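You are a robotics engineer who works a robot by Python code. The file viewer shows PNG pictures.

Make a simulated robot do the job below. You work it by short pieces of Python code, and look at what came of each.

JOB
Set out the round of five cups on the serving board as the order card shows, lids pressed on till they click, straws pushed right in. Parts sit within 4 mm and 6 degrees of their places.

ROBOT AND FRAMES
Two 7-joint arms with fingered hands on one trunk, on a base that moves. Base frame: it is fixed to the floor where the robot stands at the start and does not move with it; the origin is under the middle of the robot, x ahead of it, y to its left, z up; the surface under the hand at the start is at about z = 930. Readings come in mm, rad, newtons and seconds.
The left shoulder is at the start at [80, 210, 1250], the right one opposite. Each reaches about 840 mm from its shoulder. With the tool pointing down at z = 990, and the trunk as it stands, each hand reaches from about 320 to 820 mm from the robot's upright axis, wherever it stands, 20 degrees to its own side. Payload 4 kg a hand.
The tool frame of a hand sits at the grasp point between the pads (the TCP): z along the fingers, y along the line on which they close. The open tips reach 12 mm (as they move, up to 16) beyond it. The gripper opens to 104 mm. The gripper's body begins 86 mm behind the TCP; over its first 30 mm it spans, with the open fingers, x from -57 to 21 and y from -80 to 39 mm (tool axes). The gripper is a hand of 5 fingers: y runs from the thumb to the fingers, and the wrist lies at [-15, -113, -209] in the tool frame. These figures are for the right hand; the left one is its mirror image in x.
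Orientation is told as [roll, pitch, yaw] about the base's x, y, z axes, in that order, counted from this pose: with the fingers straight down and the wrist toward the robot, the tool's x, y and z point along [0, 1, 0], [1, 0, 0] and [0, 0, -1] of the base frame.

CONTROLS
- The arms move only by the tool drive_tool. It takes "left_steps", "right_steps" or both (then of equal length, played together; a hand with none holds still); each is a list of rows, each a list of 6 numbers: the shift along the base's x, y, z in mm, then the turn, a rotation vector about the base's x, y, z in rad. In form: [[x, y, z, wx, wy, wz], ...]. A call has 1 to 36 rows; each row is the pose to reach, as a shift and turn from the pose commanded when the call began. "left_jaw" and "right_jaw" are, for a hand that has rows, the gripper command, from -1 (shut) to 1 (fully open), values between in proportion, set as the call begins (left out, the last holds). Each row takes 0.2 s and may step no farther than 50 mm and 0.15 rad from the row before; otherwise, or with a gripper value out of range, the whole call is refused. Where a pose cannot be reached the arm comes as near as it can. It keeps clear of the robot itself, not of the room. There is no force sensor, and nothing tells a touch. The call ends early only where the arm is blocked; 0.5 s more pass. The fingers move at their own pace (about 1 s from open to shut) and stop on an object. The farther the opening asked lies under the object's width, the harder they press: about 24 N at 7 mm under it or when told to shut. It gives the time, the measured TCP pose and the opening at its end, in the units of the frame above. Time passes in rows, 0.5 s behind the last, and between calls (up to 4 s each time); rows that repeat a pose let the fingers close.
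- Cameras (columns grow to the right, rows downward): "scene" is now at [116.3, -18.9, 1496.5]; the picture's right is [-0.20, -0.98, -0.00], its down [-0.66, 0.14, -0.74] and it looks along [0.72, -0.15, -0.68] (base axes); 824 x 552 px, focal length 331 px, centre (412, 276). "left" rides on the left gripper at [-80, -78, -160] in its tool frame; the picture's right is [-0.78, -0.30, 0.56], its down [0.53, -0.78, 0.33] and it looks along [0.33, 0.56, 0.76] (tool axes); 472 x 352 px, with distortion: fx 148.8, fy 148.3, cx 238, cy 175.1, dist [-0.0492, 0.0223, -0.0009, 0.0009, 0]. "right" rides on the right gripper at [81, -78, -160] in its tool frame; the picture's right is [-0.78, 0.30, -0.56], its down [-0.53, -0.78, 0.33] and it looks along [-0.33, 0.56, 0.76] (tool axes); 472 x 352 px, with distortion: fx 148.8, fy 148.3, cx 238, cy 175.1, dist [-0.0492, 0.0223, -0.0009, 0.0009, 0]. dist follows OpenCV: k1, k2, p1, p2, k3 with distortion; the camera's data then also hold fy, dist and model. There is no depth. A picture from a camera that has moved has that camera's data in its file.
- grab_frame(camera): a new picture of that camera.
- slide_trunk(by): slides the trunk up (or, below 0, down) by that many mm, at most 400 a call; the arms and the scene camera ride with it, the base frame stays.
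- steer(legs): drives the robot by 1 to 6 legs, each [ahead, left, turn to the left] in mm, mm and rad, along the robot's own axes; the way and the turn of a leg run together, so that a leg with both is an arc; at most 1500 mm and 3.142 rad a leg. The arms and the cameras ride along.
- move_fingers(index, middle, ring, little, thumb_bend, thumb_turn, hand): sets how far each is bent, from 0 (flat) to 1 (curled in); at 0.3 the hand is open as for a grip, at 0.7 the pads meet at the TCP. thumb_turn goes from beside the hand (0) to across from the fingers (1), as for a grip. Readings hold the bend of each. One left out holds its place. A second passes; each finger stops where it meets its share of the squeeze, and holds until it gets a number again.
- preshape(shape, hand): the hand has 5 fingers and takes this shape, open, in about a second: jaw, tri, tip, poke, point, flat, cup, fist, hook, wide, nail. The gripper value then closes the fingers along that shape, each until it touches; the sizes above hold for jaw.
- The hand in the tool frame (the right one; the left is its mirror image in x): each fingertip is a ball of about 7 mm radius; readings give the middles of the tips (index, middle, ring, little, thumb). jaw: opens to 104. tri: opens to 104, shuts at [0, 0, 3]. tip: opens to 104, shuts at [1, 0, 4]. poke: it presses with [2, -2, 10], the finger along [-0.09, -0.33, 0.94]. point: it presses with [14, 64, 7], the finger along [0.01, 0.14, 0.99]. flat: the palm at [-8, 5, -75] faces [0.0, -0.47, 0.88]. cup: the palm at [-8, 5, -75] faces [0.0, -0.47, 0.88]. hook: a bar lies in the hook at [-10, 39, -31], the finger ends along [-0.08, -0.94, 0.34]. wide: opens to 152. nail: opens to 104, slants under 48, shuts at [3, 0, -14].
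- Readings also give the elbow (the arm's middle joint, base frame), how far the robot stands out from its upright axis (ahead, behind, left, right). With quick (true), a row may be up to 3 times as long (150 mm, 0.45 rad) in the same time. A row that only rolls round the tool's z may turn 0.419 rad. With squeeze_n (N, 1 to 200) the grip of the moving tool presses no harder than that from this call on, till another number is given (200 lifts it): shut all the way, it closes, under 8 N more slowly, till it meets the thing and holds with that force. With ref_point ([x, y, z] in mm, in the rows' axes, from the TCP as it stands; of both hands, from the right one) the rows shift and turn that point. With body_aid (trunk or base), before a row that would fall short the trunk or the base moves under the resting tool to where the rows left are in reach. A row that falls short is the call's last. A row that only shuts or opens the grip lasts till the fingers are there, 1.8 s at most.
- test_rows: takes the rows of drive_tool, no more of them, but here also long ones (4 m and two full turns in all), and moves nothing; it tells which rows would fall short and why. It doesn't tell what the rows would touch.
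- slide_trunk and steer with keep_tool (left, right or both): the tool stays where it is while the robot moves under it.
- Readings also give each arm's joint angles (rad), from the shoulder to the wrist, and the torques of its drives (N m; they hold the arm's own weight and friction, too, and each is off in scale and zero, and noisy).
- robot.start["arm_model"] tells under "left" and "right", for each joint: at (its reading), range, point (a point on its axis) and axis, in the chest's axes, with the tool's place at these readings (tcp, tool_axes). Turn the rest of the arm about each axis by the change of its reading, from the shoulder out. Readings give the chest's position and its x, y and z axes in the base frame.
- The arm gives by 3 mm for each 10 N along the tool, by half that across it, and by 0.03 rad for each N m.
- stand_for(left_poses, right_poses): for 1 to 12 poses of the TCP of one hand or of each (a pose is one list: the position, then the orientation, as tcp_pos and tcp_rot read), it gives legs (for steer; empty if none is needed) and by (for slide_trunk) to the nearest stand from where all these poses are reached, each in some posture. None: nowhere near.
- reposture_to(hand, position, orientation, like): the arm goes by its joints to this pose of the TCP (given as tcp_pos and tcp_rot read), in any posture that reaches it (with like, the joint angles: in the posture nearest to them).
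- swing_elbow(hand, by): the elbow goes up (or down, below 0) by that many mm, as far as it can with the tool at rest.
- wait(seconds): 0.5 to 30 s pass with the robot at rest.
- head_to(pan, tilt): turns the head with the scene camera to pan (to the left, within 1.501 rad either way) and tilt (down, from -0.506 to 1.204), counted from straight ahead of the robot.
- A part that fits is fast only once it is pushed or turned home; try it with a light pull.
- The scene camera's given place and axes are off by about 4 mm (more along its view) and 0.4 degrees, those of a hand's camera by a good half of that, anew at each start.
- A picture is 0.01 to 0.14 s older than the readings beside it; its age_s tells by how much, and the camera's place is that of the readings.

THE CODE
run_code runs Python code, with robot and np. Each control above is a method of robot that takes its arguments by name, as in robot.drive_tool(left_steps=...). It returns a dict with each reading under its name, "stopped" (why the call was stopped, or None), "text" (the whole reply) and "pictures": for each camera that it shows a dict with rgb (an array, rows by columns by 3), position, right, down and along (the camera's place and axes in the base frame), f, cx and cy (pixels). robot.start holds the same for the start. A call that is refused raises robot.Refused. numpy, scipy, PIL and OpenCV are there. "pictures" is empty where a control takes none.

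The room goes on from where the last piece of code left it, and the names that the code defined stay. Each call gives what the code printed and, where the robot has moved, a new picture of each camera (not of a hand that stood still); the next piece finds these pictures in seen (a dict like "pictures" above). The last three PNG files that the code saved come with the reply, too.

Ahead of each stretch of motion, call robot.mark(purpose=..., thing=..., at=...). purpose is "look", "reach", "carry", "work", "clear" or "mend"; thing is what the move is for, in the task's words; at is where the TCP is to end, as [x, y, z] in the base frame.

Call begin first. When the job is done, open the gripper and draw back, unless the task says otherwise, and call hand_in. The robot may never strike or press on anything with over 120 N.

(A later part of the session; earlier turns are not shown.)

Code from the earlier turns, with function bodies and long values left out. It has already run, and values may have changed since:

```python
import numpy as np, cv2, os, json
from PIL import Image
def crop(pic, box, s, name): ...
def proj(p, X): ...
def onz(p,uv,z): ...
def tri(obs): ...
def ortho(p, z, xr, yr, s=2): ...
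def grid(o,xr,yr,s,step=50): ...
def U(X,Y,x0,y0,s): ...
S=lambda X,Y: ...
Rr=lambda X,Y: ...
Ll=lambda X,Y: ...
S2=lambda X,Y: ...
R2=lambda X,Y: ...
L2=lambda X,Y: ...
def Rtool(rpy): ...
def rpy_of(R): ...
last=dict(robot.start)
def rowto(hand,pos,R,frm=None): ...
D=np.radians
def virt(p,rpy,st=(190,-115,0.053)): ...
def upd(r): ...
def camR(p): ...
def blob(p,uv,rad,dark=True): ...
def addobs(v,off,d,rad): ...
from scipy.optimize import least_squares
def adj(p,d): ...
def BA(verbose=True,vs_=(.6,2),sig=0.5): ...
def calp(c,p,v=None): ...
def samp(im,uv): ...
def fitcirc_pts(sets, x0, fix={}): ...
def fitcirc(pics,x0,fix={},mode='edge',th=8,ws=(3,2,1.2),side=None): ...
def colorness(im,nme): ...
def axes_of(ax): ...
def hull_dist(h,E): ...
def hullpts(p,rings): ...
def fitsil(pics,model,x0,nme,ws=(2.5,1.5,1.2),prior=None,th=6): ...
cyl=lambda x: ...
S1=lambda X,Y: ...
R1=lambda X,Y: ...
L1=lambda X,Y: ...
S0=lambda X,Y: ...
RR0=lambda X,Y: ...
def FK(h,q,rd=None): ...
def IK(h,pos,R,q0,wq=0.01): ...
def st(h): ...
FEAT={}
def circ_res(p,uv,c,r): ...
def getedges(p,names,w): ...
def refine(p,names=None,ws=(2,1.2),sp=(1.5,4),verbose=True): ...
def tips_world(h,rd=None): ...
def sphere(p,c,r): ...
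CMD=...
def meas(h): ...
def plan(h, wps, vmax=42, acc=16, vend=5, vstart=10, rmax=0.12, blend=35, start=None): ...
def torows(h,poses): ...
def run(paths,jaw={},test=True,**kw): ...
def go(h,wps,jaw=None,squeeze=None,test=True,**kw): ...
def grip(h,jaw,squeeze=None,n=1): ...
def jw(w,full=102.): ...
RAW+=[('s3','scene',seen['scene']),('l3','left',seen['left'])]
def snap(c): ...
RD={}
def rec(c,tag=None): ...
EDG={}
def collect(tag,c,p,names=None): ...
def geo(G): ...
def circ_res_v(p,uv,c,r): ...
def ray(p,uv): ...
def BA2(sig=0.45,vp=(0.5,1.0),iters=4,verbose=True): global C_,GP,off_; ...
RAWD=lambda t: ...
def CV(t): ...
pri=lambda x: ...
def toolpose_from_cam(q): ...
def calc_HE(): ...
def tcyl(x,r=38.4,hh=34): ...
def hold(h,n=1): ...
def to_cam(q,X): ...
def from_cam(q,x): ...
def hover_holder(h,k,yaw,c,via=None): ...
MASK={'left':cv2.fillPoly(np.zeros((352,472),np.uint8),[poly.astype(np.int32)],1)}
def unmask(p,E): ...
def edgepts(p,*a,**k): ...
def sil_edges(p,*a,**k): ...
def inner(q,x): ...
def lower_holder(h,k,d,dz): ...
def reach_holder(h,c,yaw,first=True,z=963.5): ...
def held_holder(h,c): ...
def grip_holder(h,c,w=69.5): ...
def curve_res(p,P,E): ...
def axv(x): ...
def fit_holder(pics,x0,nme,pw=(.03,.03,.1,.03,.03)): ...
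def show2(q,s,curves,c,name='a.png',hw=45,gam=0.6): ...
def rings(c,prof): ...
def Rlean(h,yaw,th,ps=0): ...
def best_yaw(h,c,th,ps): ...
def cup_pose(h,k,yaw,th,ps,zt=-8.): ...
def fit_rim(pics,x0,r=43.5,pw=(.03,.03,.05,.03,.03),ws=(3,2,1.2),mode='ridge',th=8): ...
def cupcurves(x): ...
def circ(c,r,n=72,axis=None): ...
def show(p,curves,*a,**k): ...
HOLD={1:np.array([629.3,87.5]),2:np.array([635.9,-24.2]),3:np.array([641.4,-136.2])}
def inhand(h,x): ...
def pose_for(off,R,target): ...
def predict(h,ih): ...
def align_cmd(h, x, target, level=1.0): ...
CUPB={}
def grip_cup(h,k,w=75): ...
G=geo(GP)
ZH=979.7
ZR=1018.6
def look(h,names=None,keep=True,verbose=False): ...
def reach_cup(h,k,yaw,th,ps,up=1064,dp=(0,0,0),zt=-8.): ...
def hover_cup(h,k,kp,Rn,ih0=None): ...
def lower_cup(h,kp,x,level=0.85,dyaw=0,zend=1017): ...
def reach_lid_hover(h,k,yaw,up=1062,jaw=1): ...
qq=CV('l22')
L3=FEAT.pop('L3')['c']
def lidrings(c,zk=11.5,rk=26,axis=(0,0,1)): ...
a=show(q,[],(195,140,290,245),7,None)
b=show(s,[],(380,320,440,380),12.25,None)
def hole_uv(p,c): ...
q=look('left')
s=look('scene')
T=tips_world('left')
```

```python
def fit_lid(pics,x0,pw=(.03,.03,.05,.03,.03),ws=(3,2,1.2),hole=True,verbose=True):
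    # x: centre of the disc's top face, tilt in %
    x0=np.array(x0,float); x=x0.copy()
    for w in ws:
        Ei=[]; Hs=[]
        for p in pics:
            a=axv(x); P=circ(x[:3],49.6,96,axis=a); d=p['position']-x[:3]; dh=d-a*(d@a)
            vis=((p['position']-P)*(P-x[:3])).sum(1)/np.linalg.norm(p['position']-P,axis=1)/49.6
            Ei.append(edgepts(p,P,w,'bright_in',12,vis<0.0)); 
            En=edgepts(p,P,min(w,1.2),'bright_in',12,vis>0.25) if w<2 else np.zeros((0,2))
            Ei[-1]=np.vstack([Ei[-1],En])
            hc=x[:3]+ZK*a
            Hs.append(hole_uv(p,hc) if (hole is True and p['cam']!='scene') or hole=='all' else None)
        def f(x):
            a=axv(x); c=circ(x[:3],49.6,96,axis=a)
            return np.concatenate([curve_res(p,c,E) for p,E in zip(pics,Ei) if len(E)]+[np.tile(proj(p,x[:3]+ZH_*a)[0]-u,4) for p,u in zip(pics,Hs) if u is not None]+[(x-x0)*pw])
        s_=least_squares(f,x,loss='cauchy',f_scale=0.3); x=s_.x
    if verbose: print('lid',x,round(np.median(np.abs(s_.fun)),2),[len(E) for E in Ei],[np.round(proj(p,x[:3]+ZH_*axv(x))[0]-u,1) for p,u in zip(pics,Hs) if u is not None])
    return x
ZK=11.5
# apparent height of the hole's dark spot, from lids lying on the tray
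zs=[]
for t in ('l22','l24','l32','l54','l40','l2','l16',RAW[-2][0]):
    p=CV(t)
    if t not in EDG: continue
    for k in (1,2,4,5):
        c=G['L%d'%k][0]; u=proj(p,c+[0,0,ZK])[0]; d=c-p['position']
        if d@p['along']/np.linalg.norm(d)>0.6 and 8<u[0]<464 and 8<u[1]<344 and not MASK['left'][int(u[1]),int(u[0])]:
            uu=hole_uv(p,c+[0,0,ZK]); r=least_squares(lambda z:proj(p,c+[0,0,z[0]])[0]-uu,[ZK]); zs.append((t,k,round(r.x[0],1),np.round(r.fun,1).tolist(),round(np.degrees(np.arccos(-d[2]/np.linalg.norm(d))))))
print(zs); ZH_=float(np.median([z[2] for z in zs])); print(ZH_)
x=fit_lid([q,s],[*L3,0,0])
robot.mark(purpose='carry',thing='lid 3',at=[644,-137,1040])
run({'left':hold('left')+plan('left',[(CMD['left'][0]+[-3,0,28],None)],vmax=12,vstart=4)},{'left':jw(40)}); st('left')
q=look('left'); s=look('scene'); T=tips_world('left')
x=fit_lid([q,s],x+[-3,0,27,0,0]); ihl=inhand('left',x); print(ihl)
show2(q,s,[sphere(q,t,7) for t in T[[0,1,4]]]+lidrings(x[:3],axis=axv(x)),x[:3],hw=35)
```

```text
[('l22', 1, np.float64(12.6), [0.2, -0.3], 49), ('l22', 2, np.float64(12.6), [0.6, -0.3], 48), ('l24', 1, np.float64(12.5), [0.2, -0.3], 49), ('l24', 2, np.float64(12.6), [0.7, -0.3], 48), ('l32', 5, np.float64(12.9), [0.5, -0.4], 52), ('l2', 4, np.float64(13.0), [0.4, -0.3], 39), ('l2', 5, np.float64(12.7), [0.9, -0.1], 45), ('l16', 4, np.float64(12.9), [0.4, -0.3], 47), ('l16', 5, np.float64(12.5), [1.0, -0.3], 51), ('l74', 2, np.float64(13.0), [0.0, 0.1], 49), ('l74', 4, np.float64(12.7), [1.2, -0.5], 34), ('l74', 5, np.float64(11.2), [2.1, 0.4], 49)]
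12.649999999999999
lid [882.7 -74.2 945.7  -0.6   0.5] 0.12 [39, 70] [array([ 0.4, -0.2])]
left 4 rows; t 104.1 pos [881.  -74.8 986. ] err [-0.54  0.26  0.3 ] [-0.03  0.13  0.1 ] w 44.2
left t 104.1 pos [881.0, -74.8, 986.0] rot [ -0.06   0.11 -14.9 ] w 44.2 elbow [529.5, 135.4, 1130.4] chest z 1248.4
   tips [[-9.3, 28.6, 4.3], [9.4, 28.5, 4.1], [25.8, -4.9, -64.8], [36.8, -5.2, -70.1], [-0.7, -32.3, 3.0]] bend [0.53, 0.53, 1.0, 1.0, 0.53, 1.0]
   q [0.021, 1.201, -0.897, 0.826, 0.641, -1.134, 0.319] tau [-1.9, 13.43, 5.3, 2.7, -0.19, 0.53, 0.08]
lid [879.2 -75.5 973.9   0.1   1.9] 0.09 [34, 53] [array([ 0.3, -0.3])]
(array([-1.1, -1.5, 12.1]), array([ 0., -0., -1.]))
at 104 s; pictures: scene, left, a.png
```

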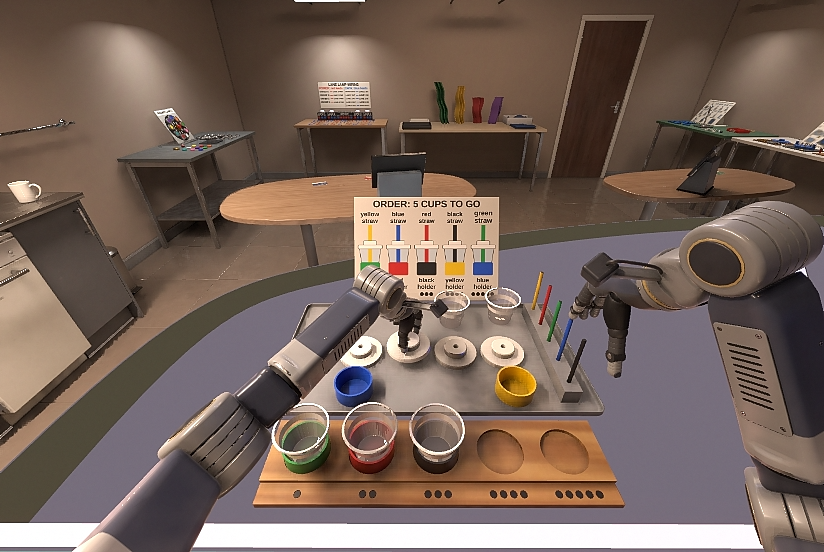

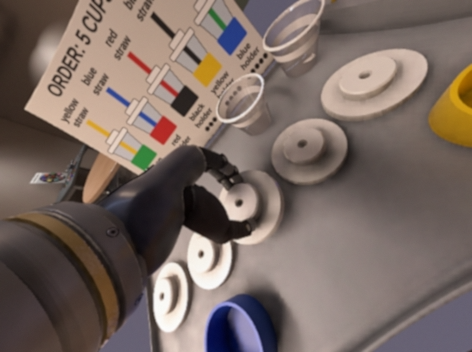

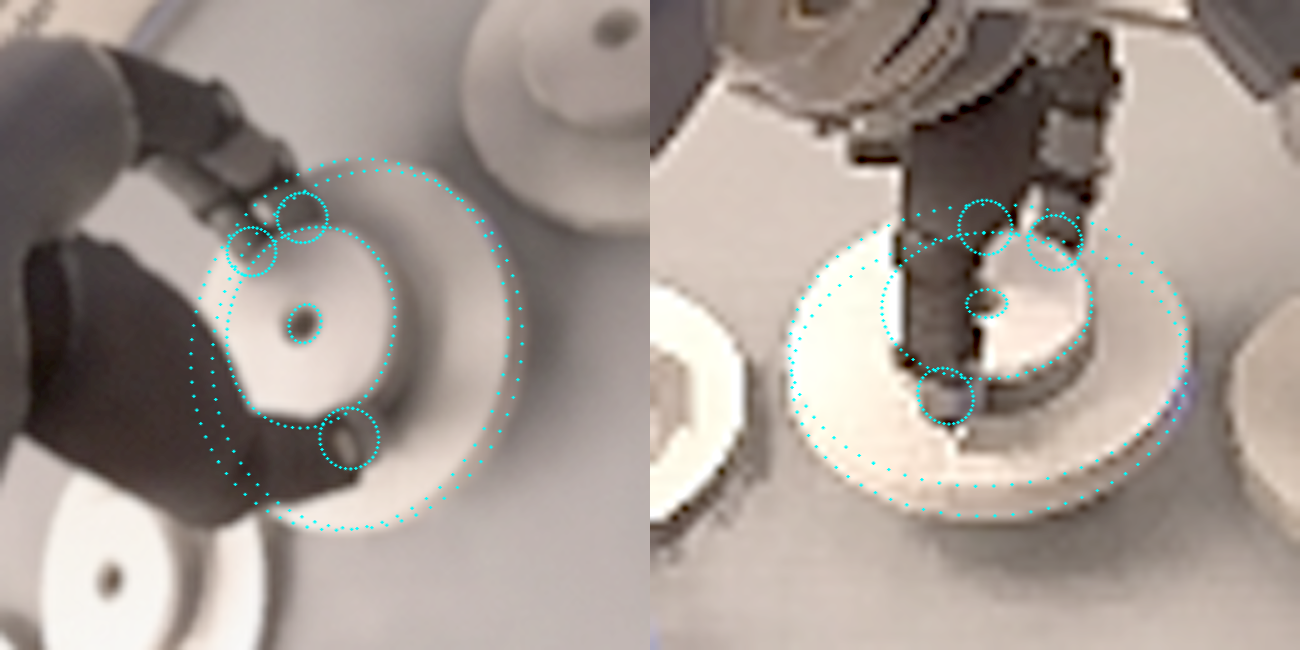

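```python
def hover_lid(h,k,yaw,ihl,z=1043):
    Rn=Rtool([0,0,D(yaw)]); c=CUPB[k]; t=pose_for(ihl[0],Rn,[c[0],c[1],z]); p=CMD[h][0]
    robot.mark(purpose='carry',thing='lid %d'%k,at=[float(v) for v in t-[0,0,18]])
    go(h,[([p[0]-25,p[1],1072],None),(t+[12,0,22],Rn),(t,None,9)],vmax=38,acc=12,blend=40); st(h)
    q=look(h); s=look('scene'); x0=predict(h,ihl); print('pred',x0)
    x=fit_lid([q,s],x0,pw=(.05,.05,.1,.03,.03))
    show2(q,s,lidrings(x[:3],axis=axv(x))[:3]+[(circ(c[:3],43.5),(255,255,0))],x[:3]-[0,0,15],hw=55); return q,s,x
q,s,x=hover_lid('left',3,-15,ihl)
print(q['d'],len(q['E']))
for k in (1,2,3): fit_rim([q,s],[*CUPB[k][:3],0,0],pw=(.03,.03,.03,.5,.5),ws=(2,1.2))
```

```text
left 13 rows; t 107.0 pos [ 644.  -137.6 1055.6] err [-0.8  -1.27  0.49] [-0.03  0.13  0.1 ] w 44.4
left t 107.0 pos [644.0, -137.6, 1055.6] rot [ -0.06   0.11 -14.9 ] w 44.4 elbow [505.4, 152.0, 1091.4] chest z 1248.7
   tips [[-9.3, 28.6, 4.3], [9.4, 28.5, 4.1], [25.8, -4.9, -64.8], [36.8, -5.2, -70.1], [-0.7, -32.3, 3.0]] bend [0.53, 0.54, 1.0, 1.0, 0.53, 1.0]
   q [0.086, 1.052, -1.03, 1.815, 0.511, -1.799, 0.883] tau [-1.29, 8.77, 6.42, 1.41, -0.48, 0.34, 0.06]
pred [ 642.2 -138.3 1043.5    0.1    1.9]
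lid [ 641.6 -136.5 1044.1    0.7    3.1] 0.11 [25, 34] [array([ 0. , -0.1])]
[ 0.5  0.1 -1.3] 21
rim [ 631.7   84.5 1019.8   -0.3    0.2] 0.09 [59, 6]
rim [ 639.1  -27.6 1020.     0.3    0.4] 0.1 [43, 37]
rim [ 643.8 -138.6 1020.1    0.2    0. ] 0.31 [9, 33]
at 107 s; pictures: scene, left, a.png
```

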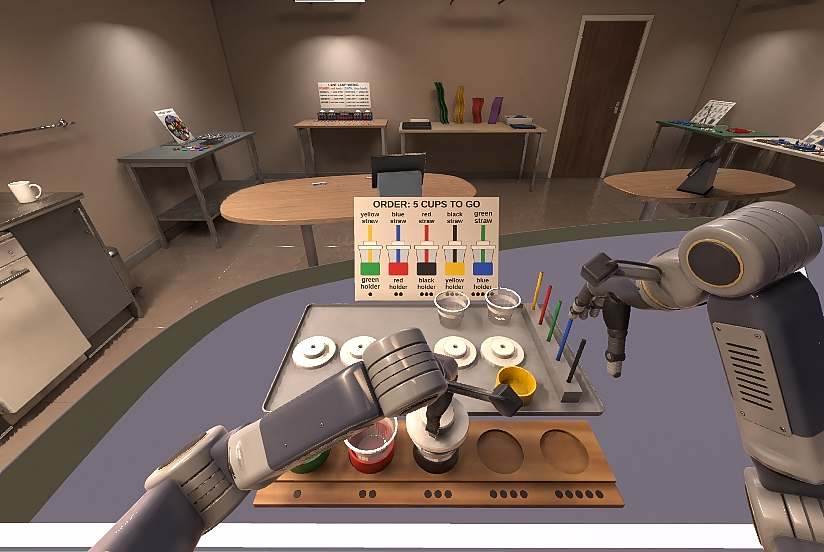

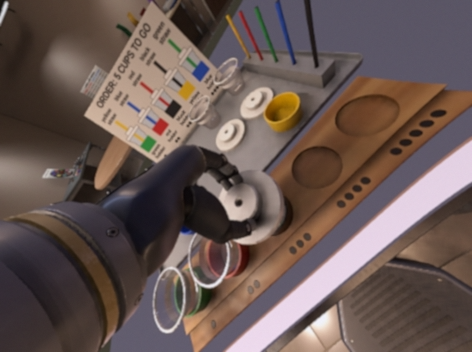

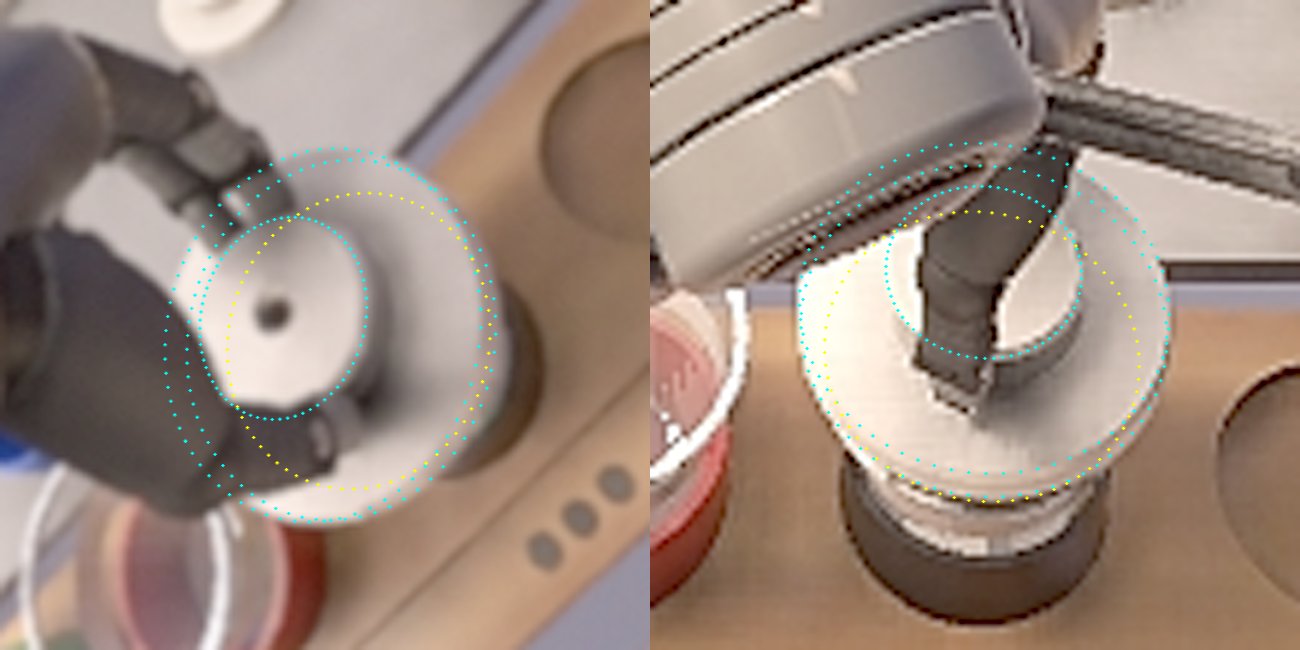

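```python
ZR=1019.9
sfree=[t for t,c,p in RAW if c=='scene'][-6:]; print(sfree)
for t in sfree:
    if RD[t]['left_tcp_pos'][0]>800: 
        sq=refine(calp('scene',RAWD(t)[1]),verbose=False)
        for k in (2,3): CUPB[k]=fit_rim([sq],[*CUPB[k][:2],ZR,0,0],pw=(.03,.03,3,.5,.5),ws=(2,1.2))
CUPB[1]=np.array([631.7,84.5,ZR,0,0])
def lidstate(h,x0,name='a.png'):
    q=look(h); s=look('scene'); x=fit_lid([q,s],x0,pw=(.05,.05,.1,.03,.03))
    print('   tcp cam',toolpose_from_cam(q)[0],'cmd',CMD[h][0],'tips',last[h+'_fingertips'][0:2],last[h+'_fingertips'][4],'tau',last[h+'_joint torques'])
    show2(q,s,lidrings(x[:3],axis=axv(x))[:3],x[:3]-[0,0,15],name,hw=55); return x
t1,R1_=align_cmd('left',x,[*CUPB[3][:2],1036],0.7)
robot.mark(purpose='work',thing='lid 3',at=[float(v) for v in t1-[0,0,18]])
go('left',[(t1,R1_),(t1-[0,0,12],None)],vmax=5,vstart=4,vend=3,blend=2)
x=lidstate('left',[*CUPB[3][:2],1026,0,0])
```

```text
['s69', 's71', 's73', 's75', 's77', 's79']
rim [ 638.9  -27.2 1019.9    0.8   -0.2] 0.09 [66]
rim [ 642.2 -136.9 1019.9    1.2   -0.7] 0.08 [72]
rim [ 638.9  -27.2 1019.9    0.7   -0. ] 0.06 [58]
rim [ 642.2 -137.  1019.9    1.3   -0.5] 0.06 [72]
rim [ 638.9  -27.1 1019.9    0.7    0. ] 0.09 [58]
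rim [ 642.3 -136.9 1019.9    1.3   -0.5] 0.09 [72]
rim [ 639.   -27.2 1019.9    1.    -0.2] 0.12 [68]
rim [ 642.2 -136.9 1019.9    1.1   -0.5] 0.09 [71]
left 5 rows; t 108.4 pos [ 645.3 -138.4 1037.2] err [-0.07 -1.41  2.17] [-0.12 -0.01  0.1 ] w 44.3
lid [ 643.8 -136.8 1025.     0.3    0.3] 0.1 [24, 32] [array([ 0. , -0.3])]
   tcp cam [ 645.6 -137.3 1036.7] cmd [ 645.4 -137.  1035. ] tips [[-9.3, 28.6, 4.3], [9.4, 28.5, 4.1]] [0.3, -32.5, 1.9] tau [-1.37, 8.17, 6.11, 1.67, -0.51, 0.33, 0.09]
at 108 s; pictures: scene, left, a.png
```

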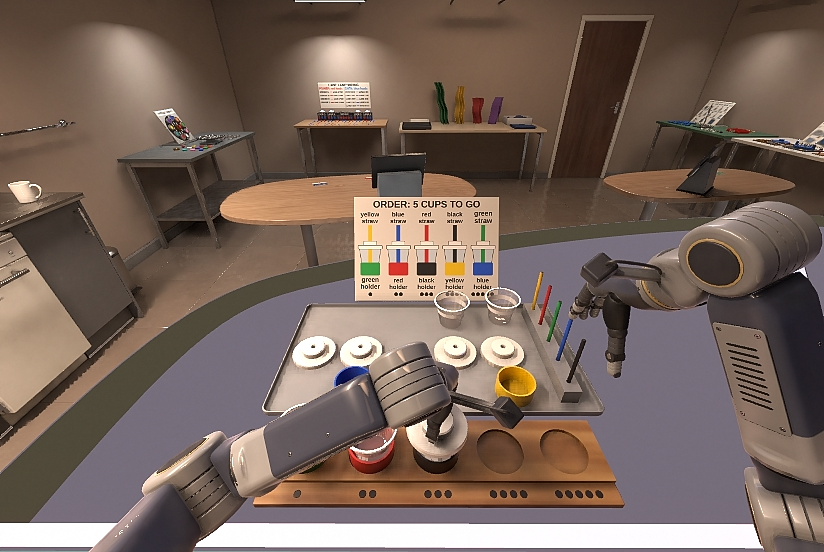

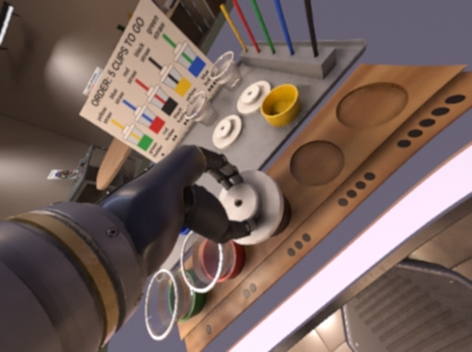

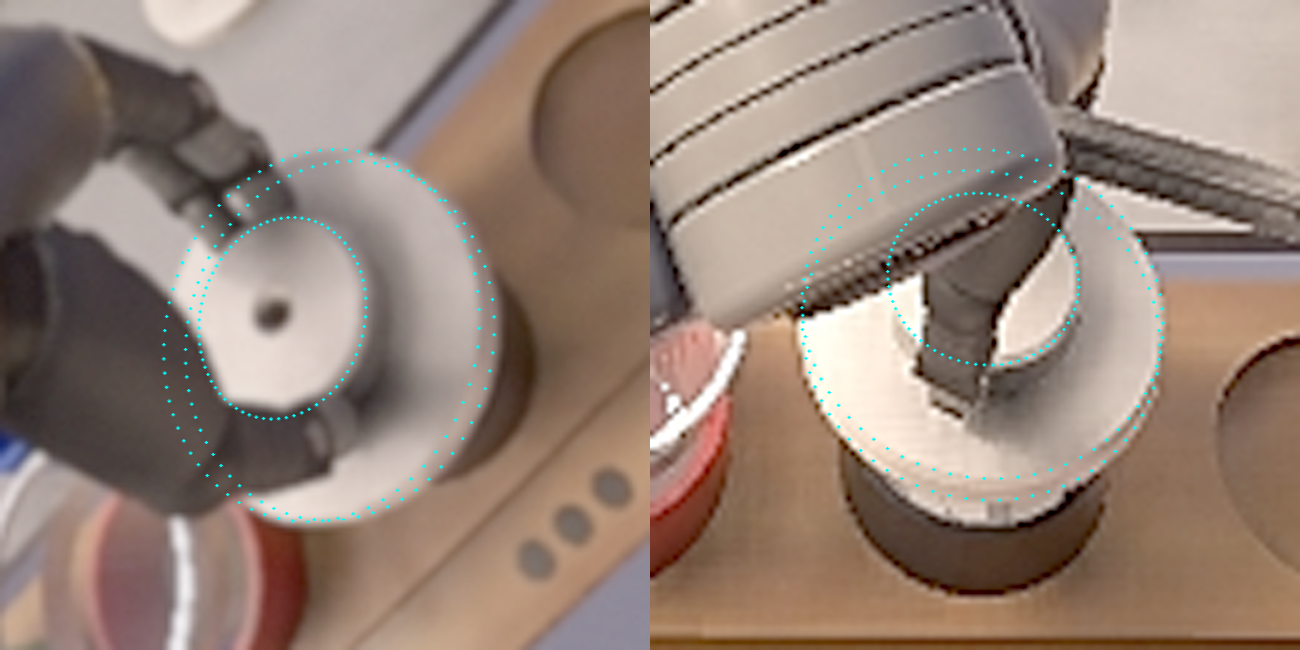

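```python
def fz(h,tau0,q0=None):
    # vertical force estimate from the change of joint torques
    q=np.array(last[h+'_joint angles']); p=FK(h,q)[0]; J=np.array([(FK(h,q+1e-4*np.eye(7)[i])[0]-p)/1e-4 for i in range(7)])/1000
    d=np.array(last[h+'_joint torques'])-tau0; W=np.array([1,1,1,2,4,4,4.])
    F=np.linalg.lstsq(J*W[:,None],d*W,rcond=None)[0]; return F
tau0=np.array([-1.29, 8.77, 6.42, 1.41, -0.48, 0.34, 0.06])
go('left',[(CMD['left'][0]+[-1,0,-5],None)],vmax=3,vstart=3,vend=3)
x=lidstate('left',x); print('F',fz('left',tau0))
```

```text
left 2 rows; t 109.1 pos [ 646.  -138.7 1036. ] err [ 1.63 -1.71  5.97] [-0.4  -0.4   0.16] w 44.2
lid [ 643.1 -137.1 1024.7    0.7    0. ] 0.08 [26, 28] [array([-0. , -0.2])]
   tcp cam [ 645.1 -137.2 1035.7] cmd [ 644.4 -137.  1030. ] tips [[-9.3, 28.6, 4.3], [9.4, 28.5, 4.1]] [-1.5, -31.8, 4.1] tau [-1.63, 5.46, 2.99, 0.54, 0.03, -0.14, 0.06]
F [-0.3 -0.6 -7.4]
at 109 s; pictures: scene, a.png
```

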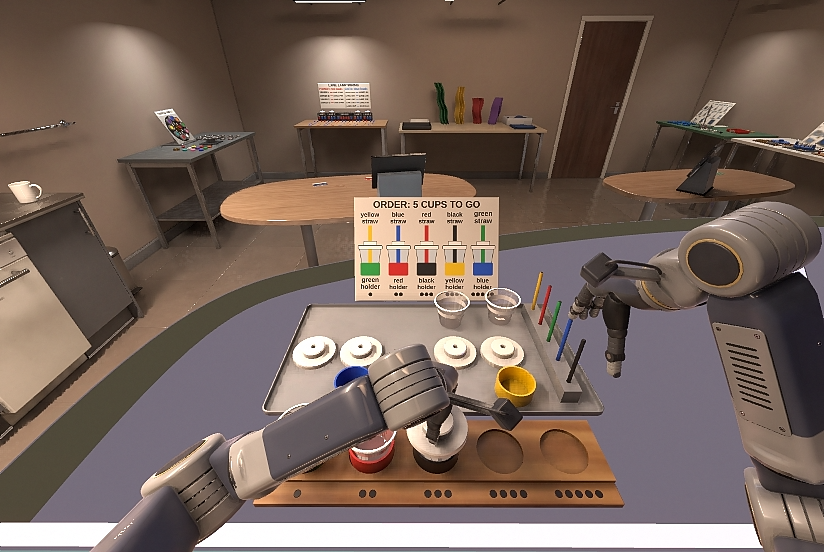

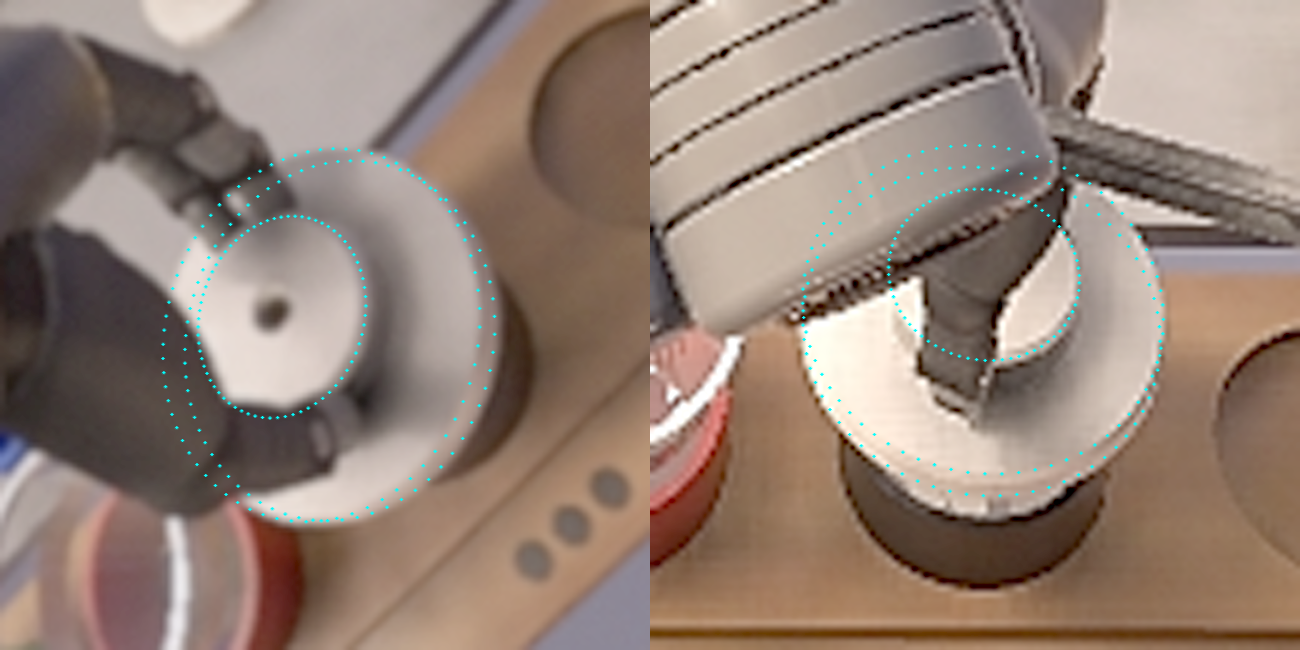

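```python
go('left',[(CMD['left'][0]+[-0.7,0,-7],None)],vmax=3,vstart=3,vend=3)
x=lidstate('left',x); print('F',fz('left',tau0))
```

```text
left 3 rows; t 110.2 pos [ 645.3 -137.2 1032.2] err [ 1.63 -0.21  9.17] [-0.51 -0.56  0.04] w 45.7
lid [ 642.3 -136.7 1023.6    1.    -0.3] 0.11 [27, 28] [array([-0. , -0.1])]
   tcp cam [ 644.7 -137.2 1032.8] cmd [ 643.7 -137.  1023. ] tips [[-9.3, 28.6, 4.3], [8.5, 29.3, 2.7]] [0.2, -31.8, 3.4] tau [-0.88, 3.81, 0.81, -0.6, 0.8, -0.69, -0.08]
F [ -1.   -0.3 -13.6]
at 110 s; pictures: scene, a.png
```

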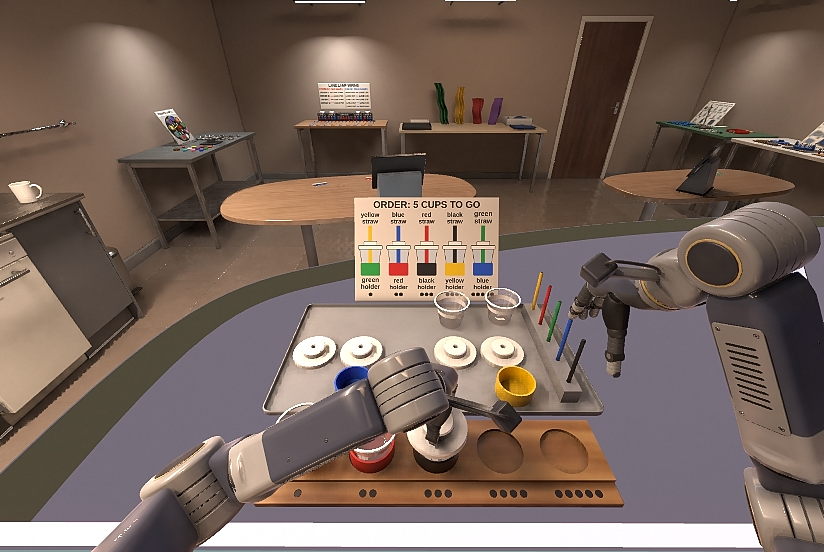

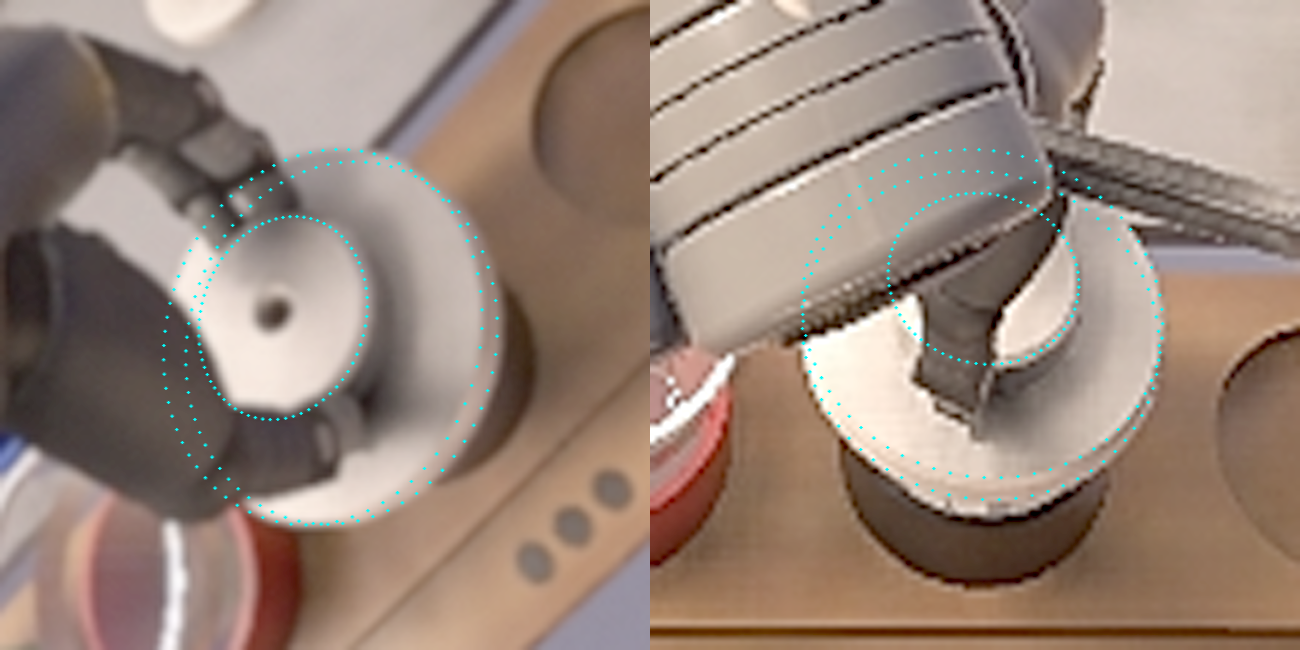

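```python
go('left',[(CMD['left'][0]+[-0.4,0,-6],None)],vmax=3,vstart=3,vend=3)
x=lidstate('left',x); print('F',fz('left',tau0))
```

```text
left 3 rows; t 111.0 pos [ 644.2 -138.  1032.1] err [ 0.93 -1.01 15.07] [-0.73 -0.73  0.1 ] w 45.8
lid [ 642.3 -136.7 1022.9   -0.7    0.5] 0.08 [25, 31] [array([ 0.1, -0.1])]
   tcp cam [ 644.  -137.2 1032.5] cmd [ 643.3 -137.  1017. ] tips [[-8.7, 28.7, 3.6], [8.5, 29.3, 2.7]] [0.2, -31.8, 3.4] tau [-1.25, -0.6, -3.32, -2.95, 1.26, -1.19, -0.15]
F [  1.5  -1.9 -25.9]
at 111 s; pictures: scene, a.png
```

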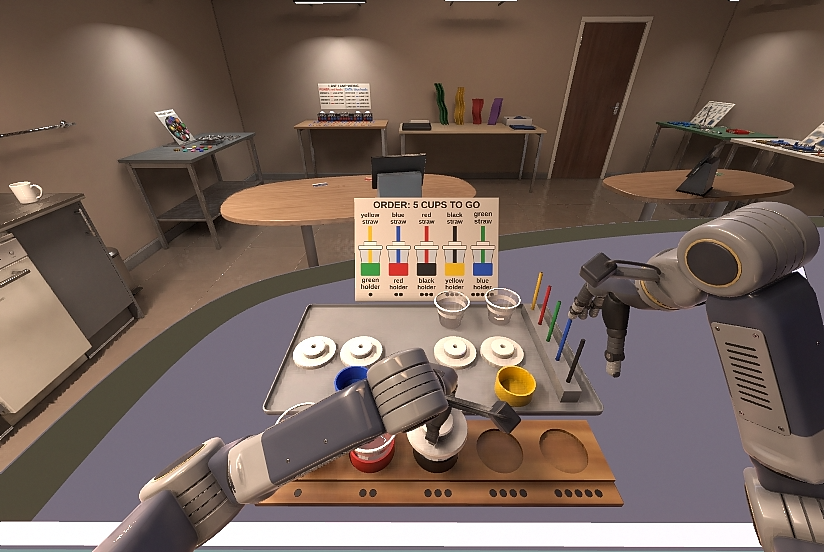

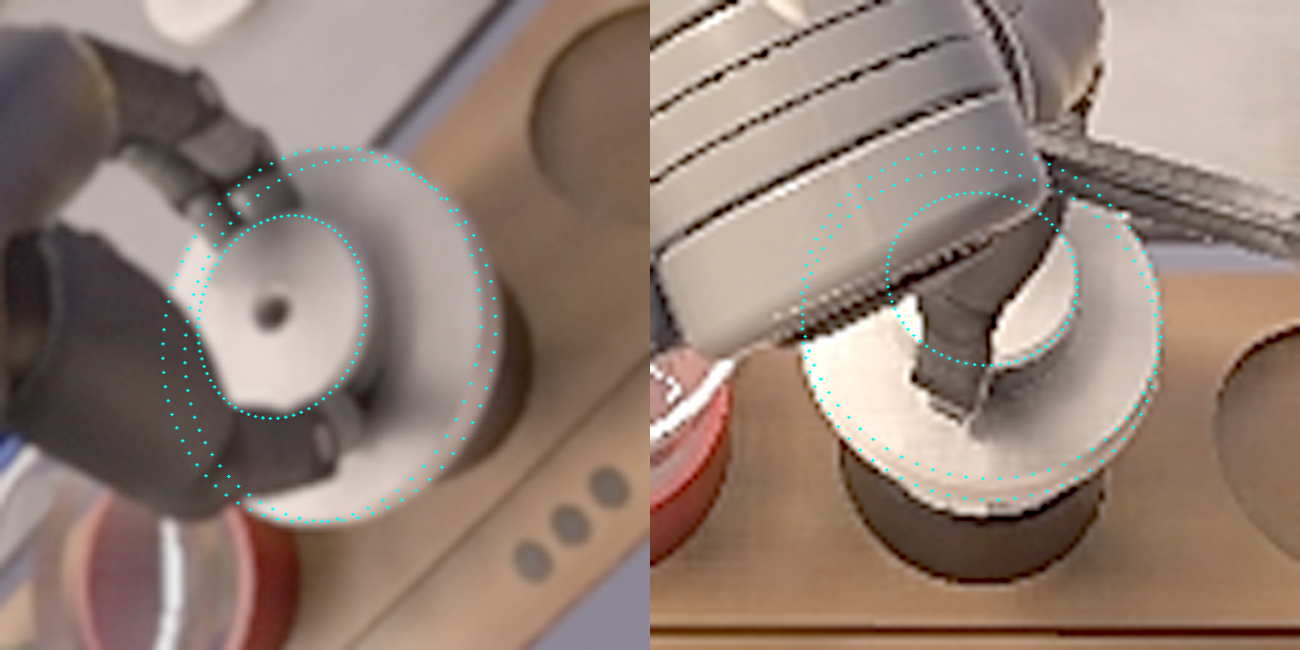

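```python
s_press=CV(RAW[-1][0]); s_hover=CV('s79')
zc=meas('left')[0][2]
go('left',[([644.6,-137,zc+8.5],None)],vmax=8,vstart=6,vend=3)
x=lidstate('left',x+[0,0,8,0,0],'b.png'); print('F',fz('left',tau0))
s=CV(RAW[-1][0]); q=CV(RAW[-2][0])
def strip(ps,c,name='a.png'):
    u=proj(ps[0],c)[0]; Image.fromarray(np.hstack([show(p,[],(u[0]-36,u[1]-22,u[0]+36,u[1]+42),6,None,gam=0.7) for p in ps])).save(name)
strip([s_hover,s_press,s],np.array([642,-137,1000]))
```

```text
left 4 rows; t 112.7 pos [ 642.9 -136.9 1040.5] err [-1.7  0.1 -0.1] [-0.05  0.04  0.16] w 44.7
lid [ 641.7 -136.2 1030.8    1.4    1.3] 0.12 [28, 31] [array([-0. , -0.3])]
   tcp cam [ 643.9 -136.7 1041.4] cmd [ 644.6 -137.  1040.6] tips [[-8.7, 28.7, 3.6], [8.9, 28.3, 3.6]] [0.2, -31.8, 3.4] tau [-0.83, 8.42, 6.04, 1.45, -0.66, 0.35, 0.06]
F [ 0.5  0.2 -0.1]
at 113 s; pictures: scene, left, b.png, a.png
```

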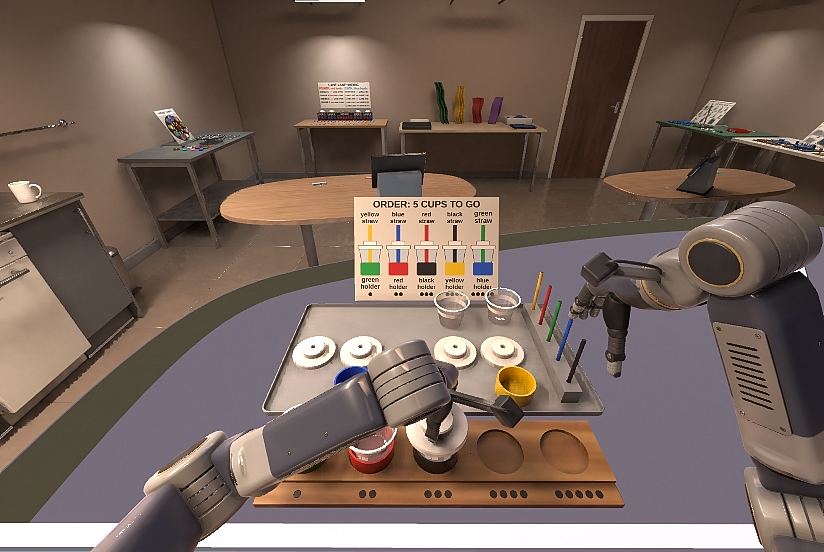

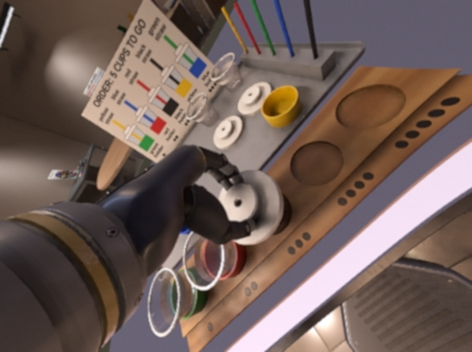

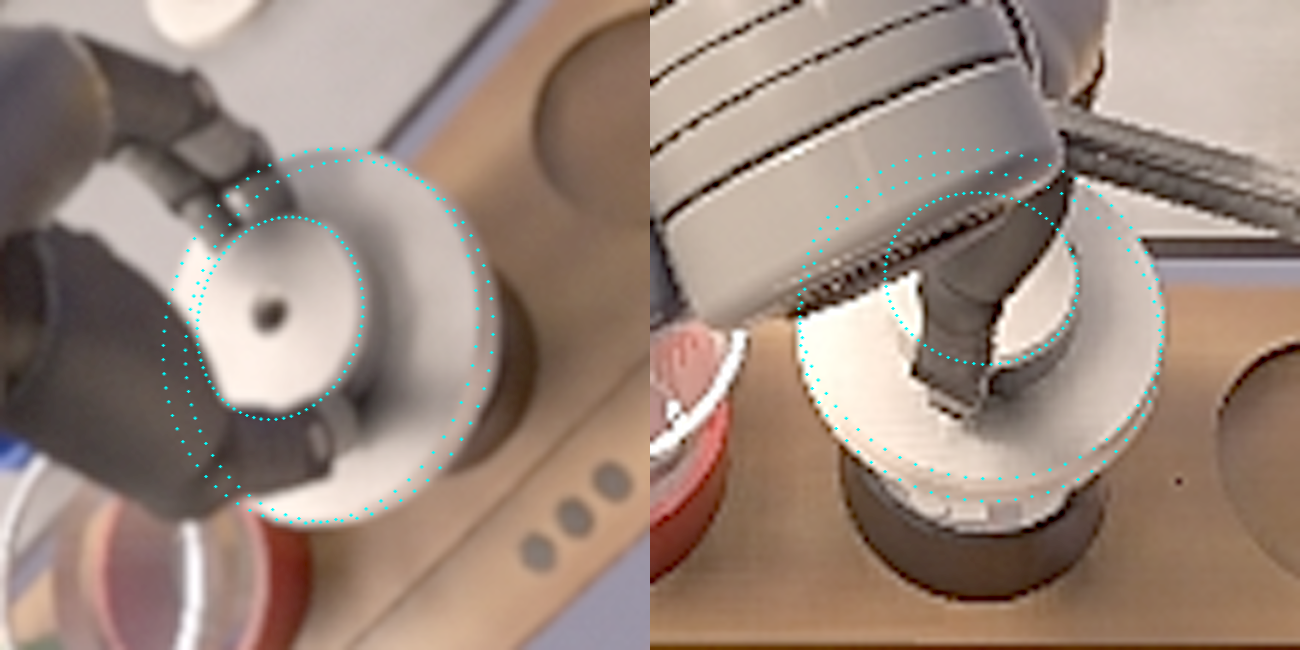

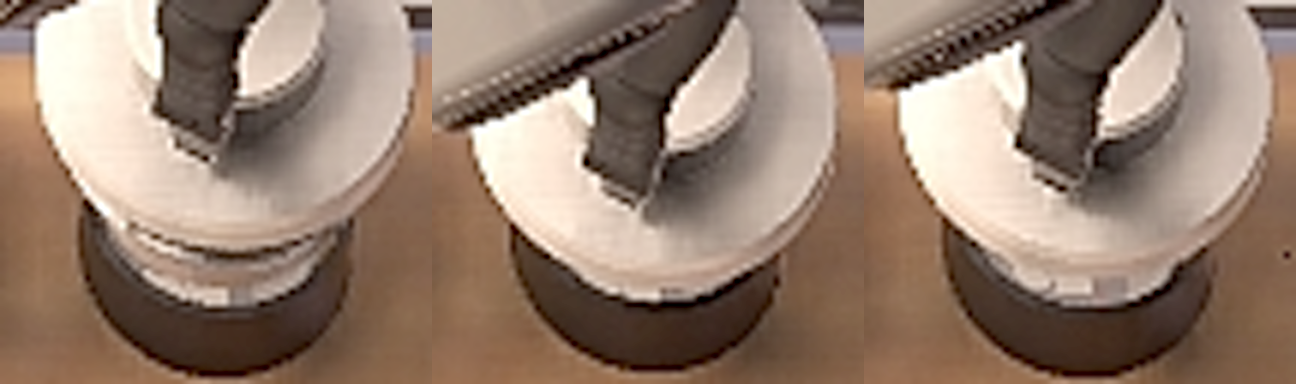

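```python
qq=CV('l22'); q2=CV('l72'); q3=CV('s13')
for kk in (3,4,5):
    c=G['C%d'%kk][0]; ps=[p for p in (qq,q2,q3,CV('l32'),CV('l2')) if kk!=3 or p is not q2]
    print(kk,'band lower edge',fitcirc(ps,[c[0],c[1],977,38.5],fix={0:c[0],1:c[1]},mode='bright_in',side=(0.0,1.1),th=8,ws=(3,2,1.2)))
sr=refine(calp('scene',RAW[-1][2]),verbose=False); sh_=refine(calp('scene',RAWD('s79')[1]),verbose=False); sf=refine(calp('scene',RAWD('s77')[1]),verbose=False)
def band(c,dz): return circ([c[0],c[1],ZR-30+dz],38.5,120)
c=CUPB[3]; u=proj(sr,[642,-137,1000])[0]; box=(u[0]-30,u[1]-2,u[0]+30,u[1]+40)
a=np.hstack([show(p,[],box,7,None,gam=0.6) for p in (sf,sh_,sr)])
b=np.hstack([show(p,[band(c,0),(band(c,8),(255,0,255)),(circ([*HOLD[3],ZH],35.5,120),(255,255,0))],box,7,None,gam=0.6,dot=True) for p in (sf,sh_,sr)])
Image.fromarray(np.vstack([a,b])).save('a.png')
ql=CV(RAW[-2][0]); Image.fromarray(np.hstack([show(p,[],(250,165,320,245),7,None,gam=0.6) for p in (CV('l78'),CV(RAW[-4][0]),ql)])).save('b.png')
```

```text
3 band lower edge (array([1000.9,  -68.6,  976.7,   35. ]), np.float64(0.15), 41)
4 band lower edge (array([1006. , -180.5,  977.7,   36.7]), np.float64(0.13), 86)
5 band lower edge (array([1024.9, -313.6,  977.6,   36.3]), np.float64(0.1), 117)
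at 113 s; pictures: a.png, b.png
```

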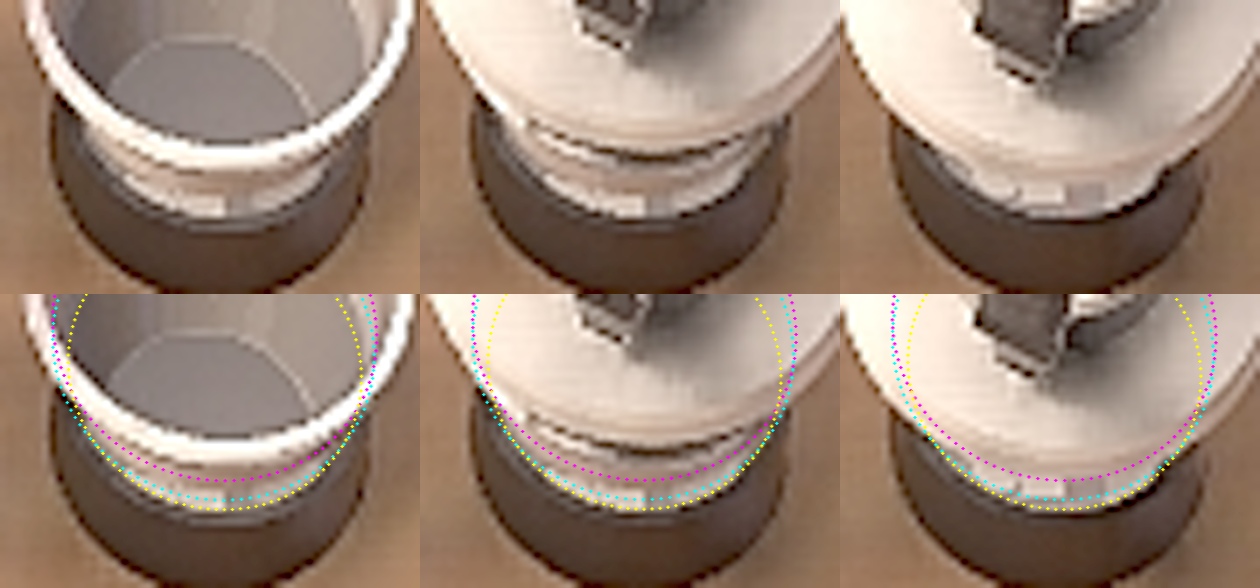

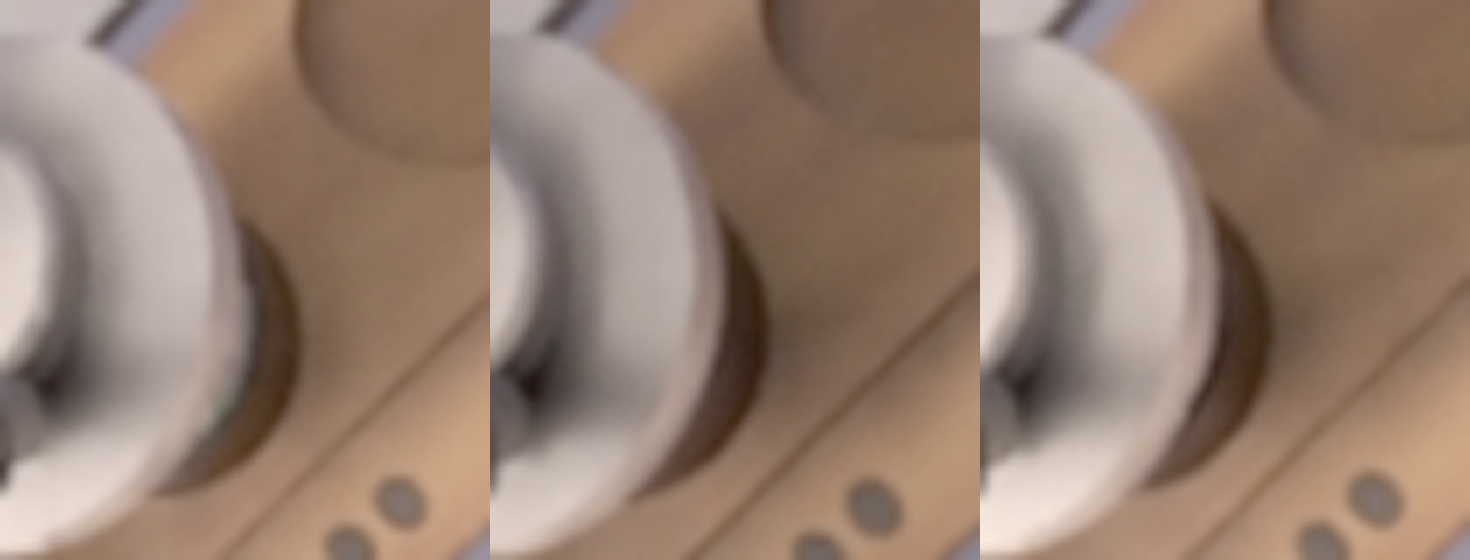

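```python
def wallprofile(p,c,span=35):
    d=p['position'][:2]-c[:2]; a0=np.arctan2(d[1],d[0]); zs=np.arange(972,1015,0.5); aa=a0+D(np.linspace(-span,span,29))
    P=np.array([[c[0]+36.5*np.cos(a),c[1]+36.5*np.sin(a),z] for z in zs for a in aa])
    v=samp(p['rgb'],proj(p,P)).reshape(len(zs),len(aa),3); return zs,v
def wallpic(ps,c,name='a.png'):
    o=[]
    for p in ps:
        zs,v=wallprofile(p,c,55); im=cv2.resize((255*(v[::-1]/255)**0.7).astype(np.uint8),(380,len(zs)*6),interpolation=cv2.INTER_CUBIC)
        for z in range(975,1015,5):
            y=int((zs[-1]-z)/0.5*6+3); cv2.line(im,(0,y),(14,y),(0,255,255),1); cv2.putText(im,str(z),(16,y+4),0,0.4,(0,255,255),1)
        o.append(im)
    Image.fromarray(np.hstack(o)).save(name)
wallpic([sf,sh_,sr],CUPB[3])
```

```text
at 113 s; pictures: a.png
```

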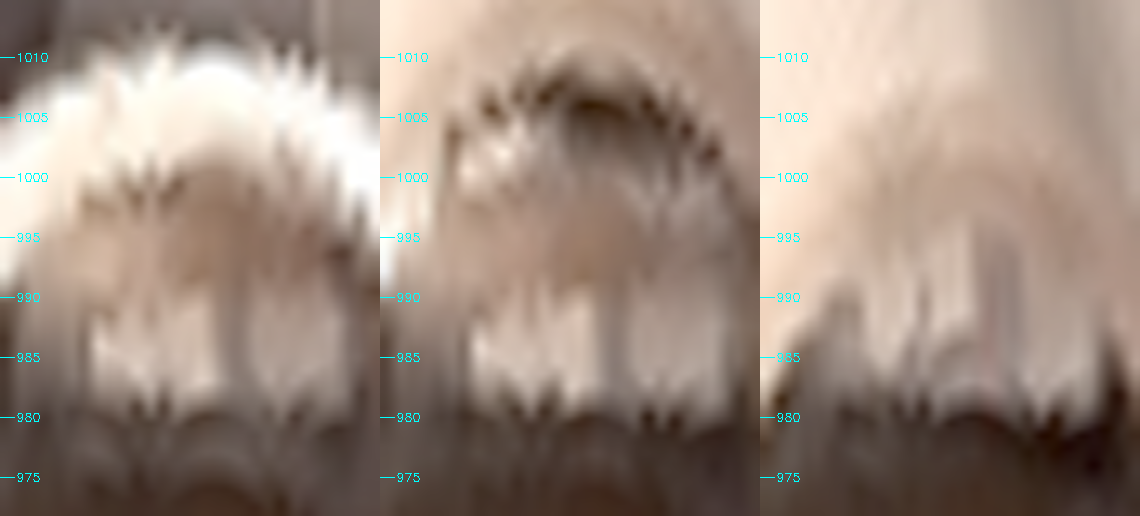

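```python
def set_back(h,k,x,ztop=1021.8):
    t,_=align_cmd(h,x,[*HOLD[k],ztop],0.0)
    go(h,[(t,None)],vmax=5,vstart=4,vend=3)
    return lidstate(h,[*HOLD[k],1023,0,0],'b.png')
def reach_lid(h,k,yaw,up=1068,w=64,z=957.8,dp=(0,0)):
    c=FEAT['L%d'%k]['c']; Rn=Rtool([0,0,D(yaw)]); p=CMD[h][0]; cx,cy=c[0]+dp[0],c[1]+dp[1]
    robot.mark(purpose='reach',thing='lid %d'%k,at=[float(c[0]),float(c[1]),958.5])
    path=hold(h)+plan(h,[([p[0],p[1],up],None),([cx-30,cy,1055],Rn),([cx,cy,990],None,25),([cx,cy,z],None,10)],blend=22,vend=3)
    run({h:path},{h:jw(w)}); LID0[k]=FEAT.pop('L%d'%k)['c']
    q=look(h); s=look('scene'); print('tcp by cam',toolpose_from_cam(q)[0],'lid',c,len(q['E']))
    x=fit_lid([q,s],[*c,0,0],pw=(.05,.05,1,.5,.5)); print('in tool',inhand(h,x)[0])
    show2(q,s,[sphere(q,t,7) for t in tips_world(h)[[0,1,4]]]+lidrings(x[:3]),c,hw=35); return q,s
LID0={3:L3}
x=set_back('left',3,x)
q,s=reach_lid('left',2,-8,dp=(0.5,0))
LB={}; LB[3]=fit_lid([s],[*x[:2],1023,0,0],pw=(.05,.05,1,.3,.3),hole='all')
```

```text
left 2 rows; t 113.5 pos [ 646.7 -137.5 1033.1] err [1.22 0.96 1.52] [-0.07 -0.02  0.16] w 44.7
lid [ 643.5 -136.7 1023.8    1.1    0.3] 0.1 [26, 34] [array([ 0.1, -0.1])]
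   tcp cam [ 645.8 -137.4 1033.9] cmd [ 645.5 -138.5 1031.6] tips [[-8.7, 28.7, 3.6], [8.9, 28.3, 3.6]] [0.2, -31.8, 3.4] tau [-1.07, 7.39, 4.87, 0.46, -0.29, 0.15, 0.06]
left 16 rows; t 118.0 pos [880.4  38.2 959. ] err [0.71 1.12 1.2 ] [0.01 0.06 0.21] w 63.9
  (unrefined left 3 [1.5 2.2 0.7] [-5.   5.7 -0.9] )
tcp by cam [879.8  37.4 958. ] lid [879.2  37.1 945.8] 0
lid [877.6  36.6 946.7   0.4   0. ] 0.14 [34, 61] [array([0.3, 0.1])]
in tool [-2.  -2.5 12.3]
lid [ 644.1 -136.7 1023.2    0.1    0.3] 0.11 [79] [array([0.7, 0.1])]
at 118 s; pictures: scene, left, b.png, a.png
```

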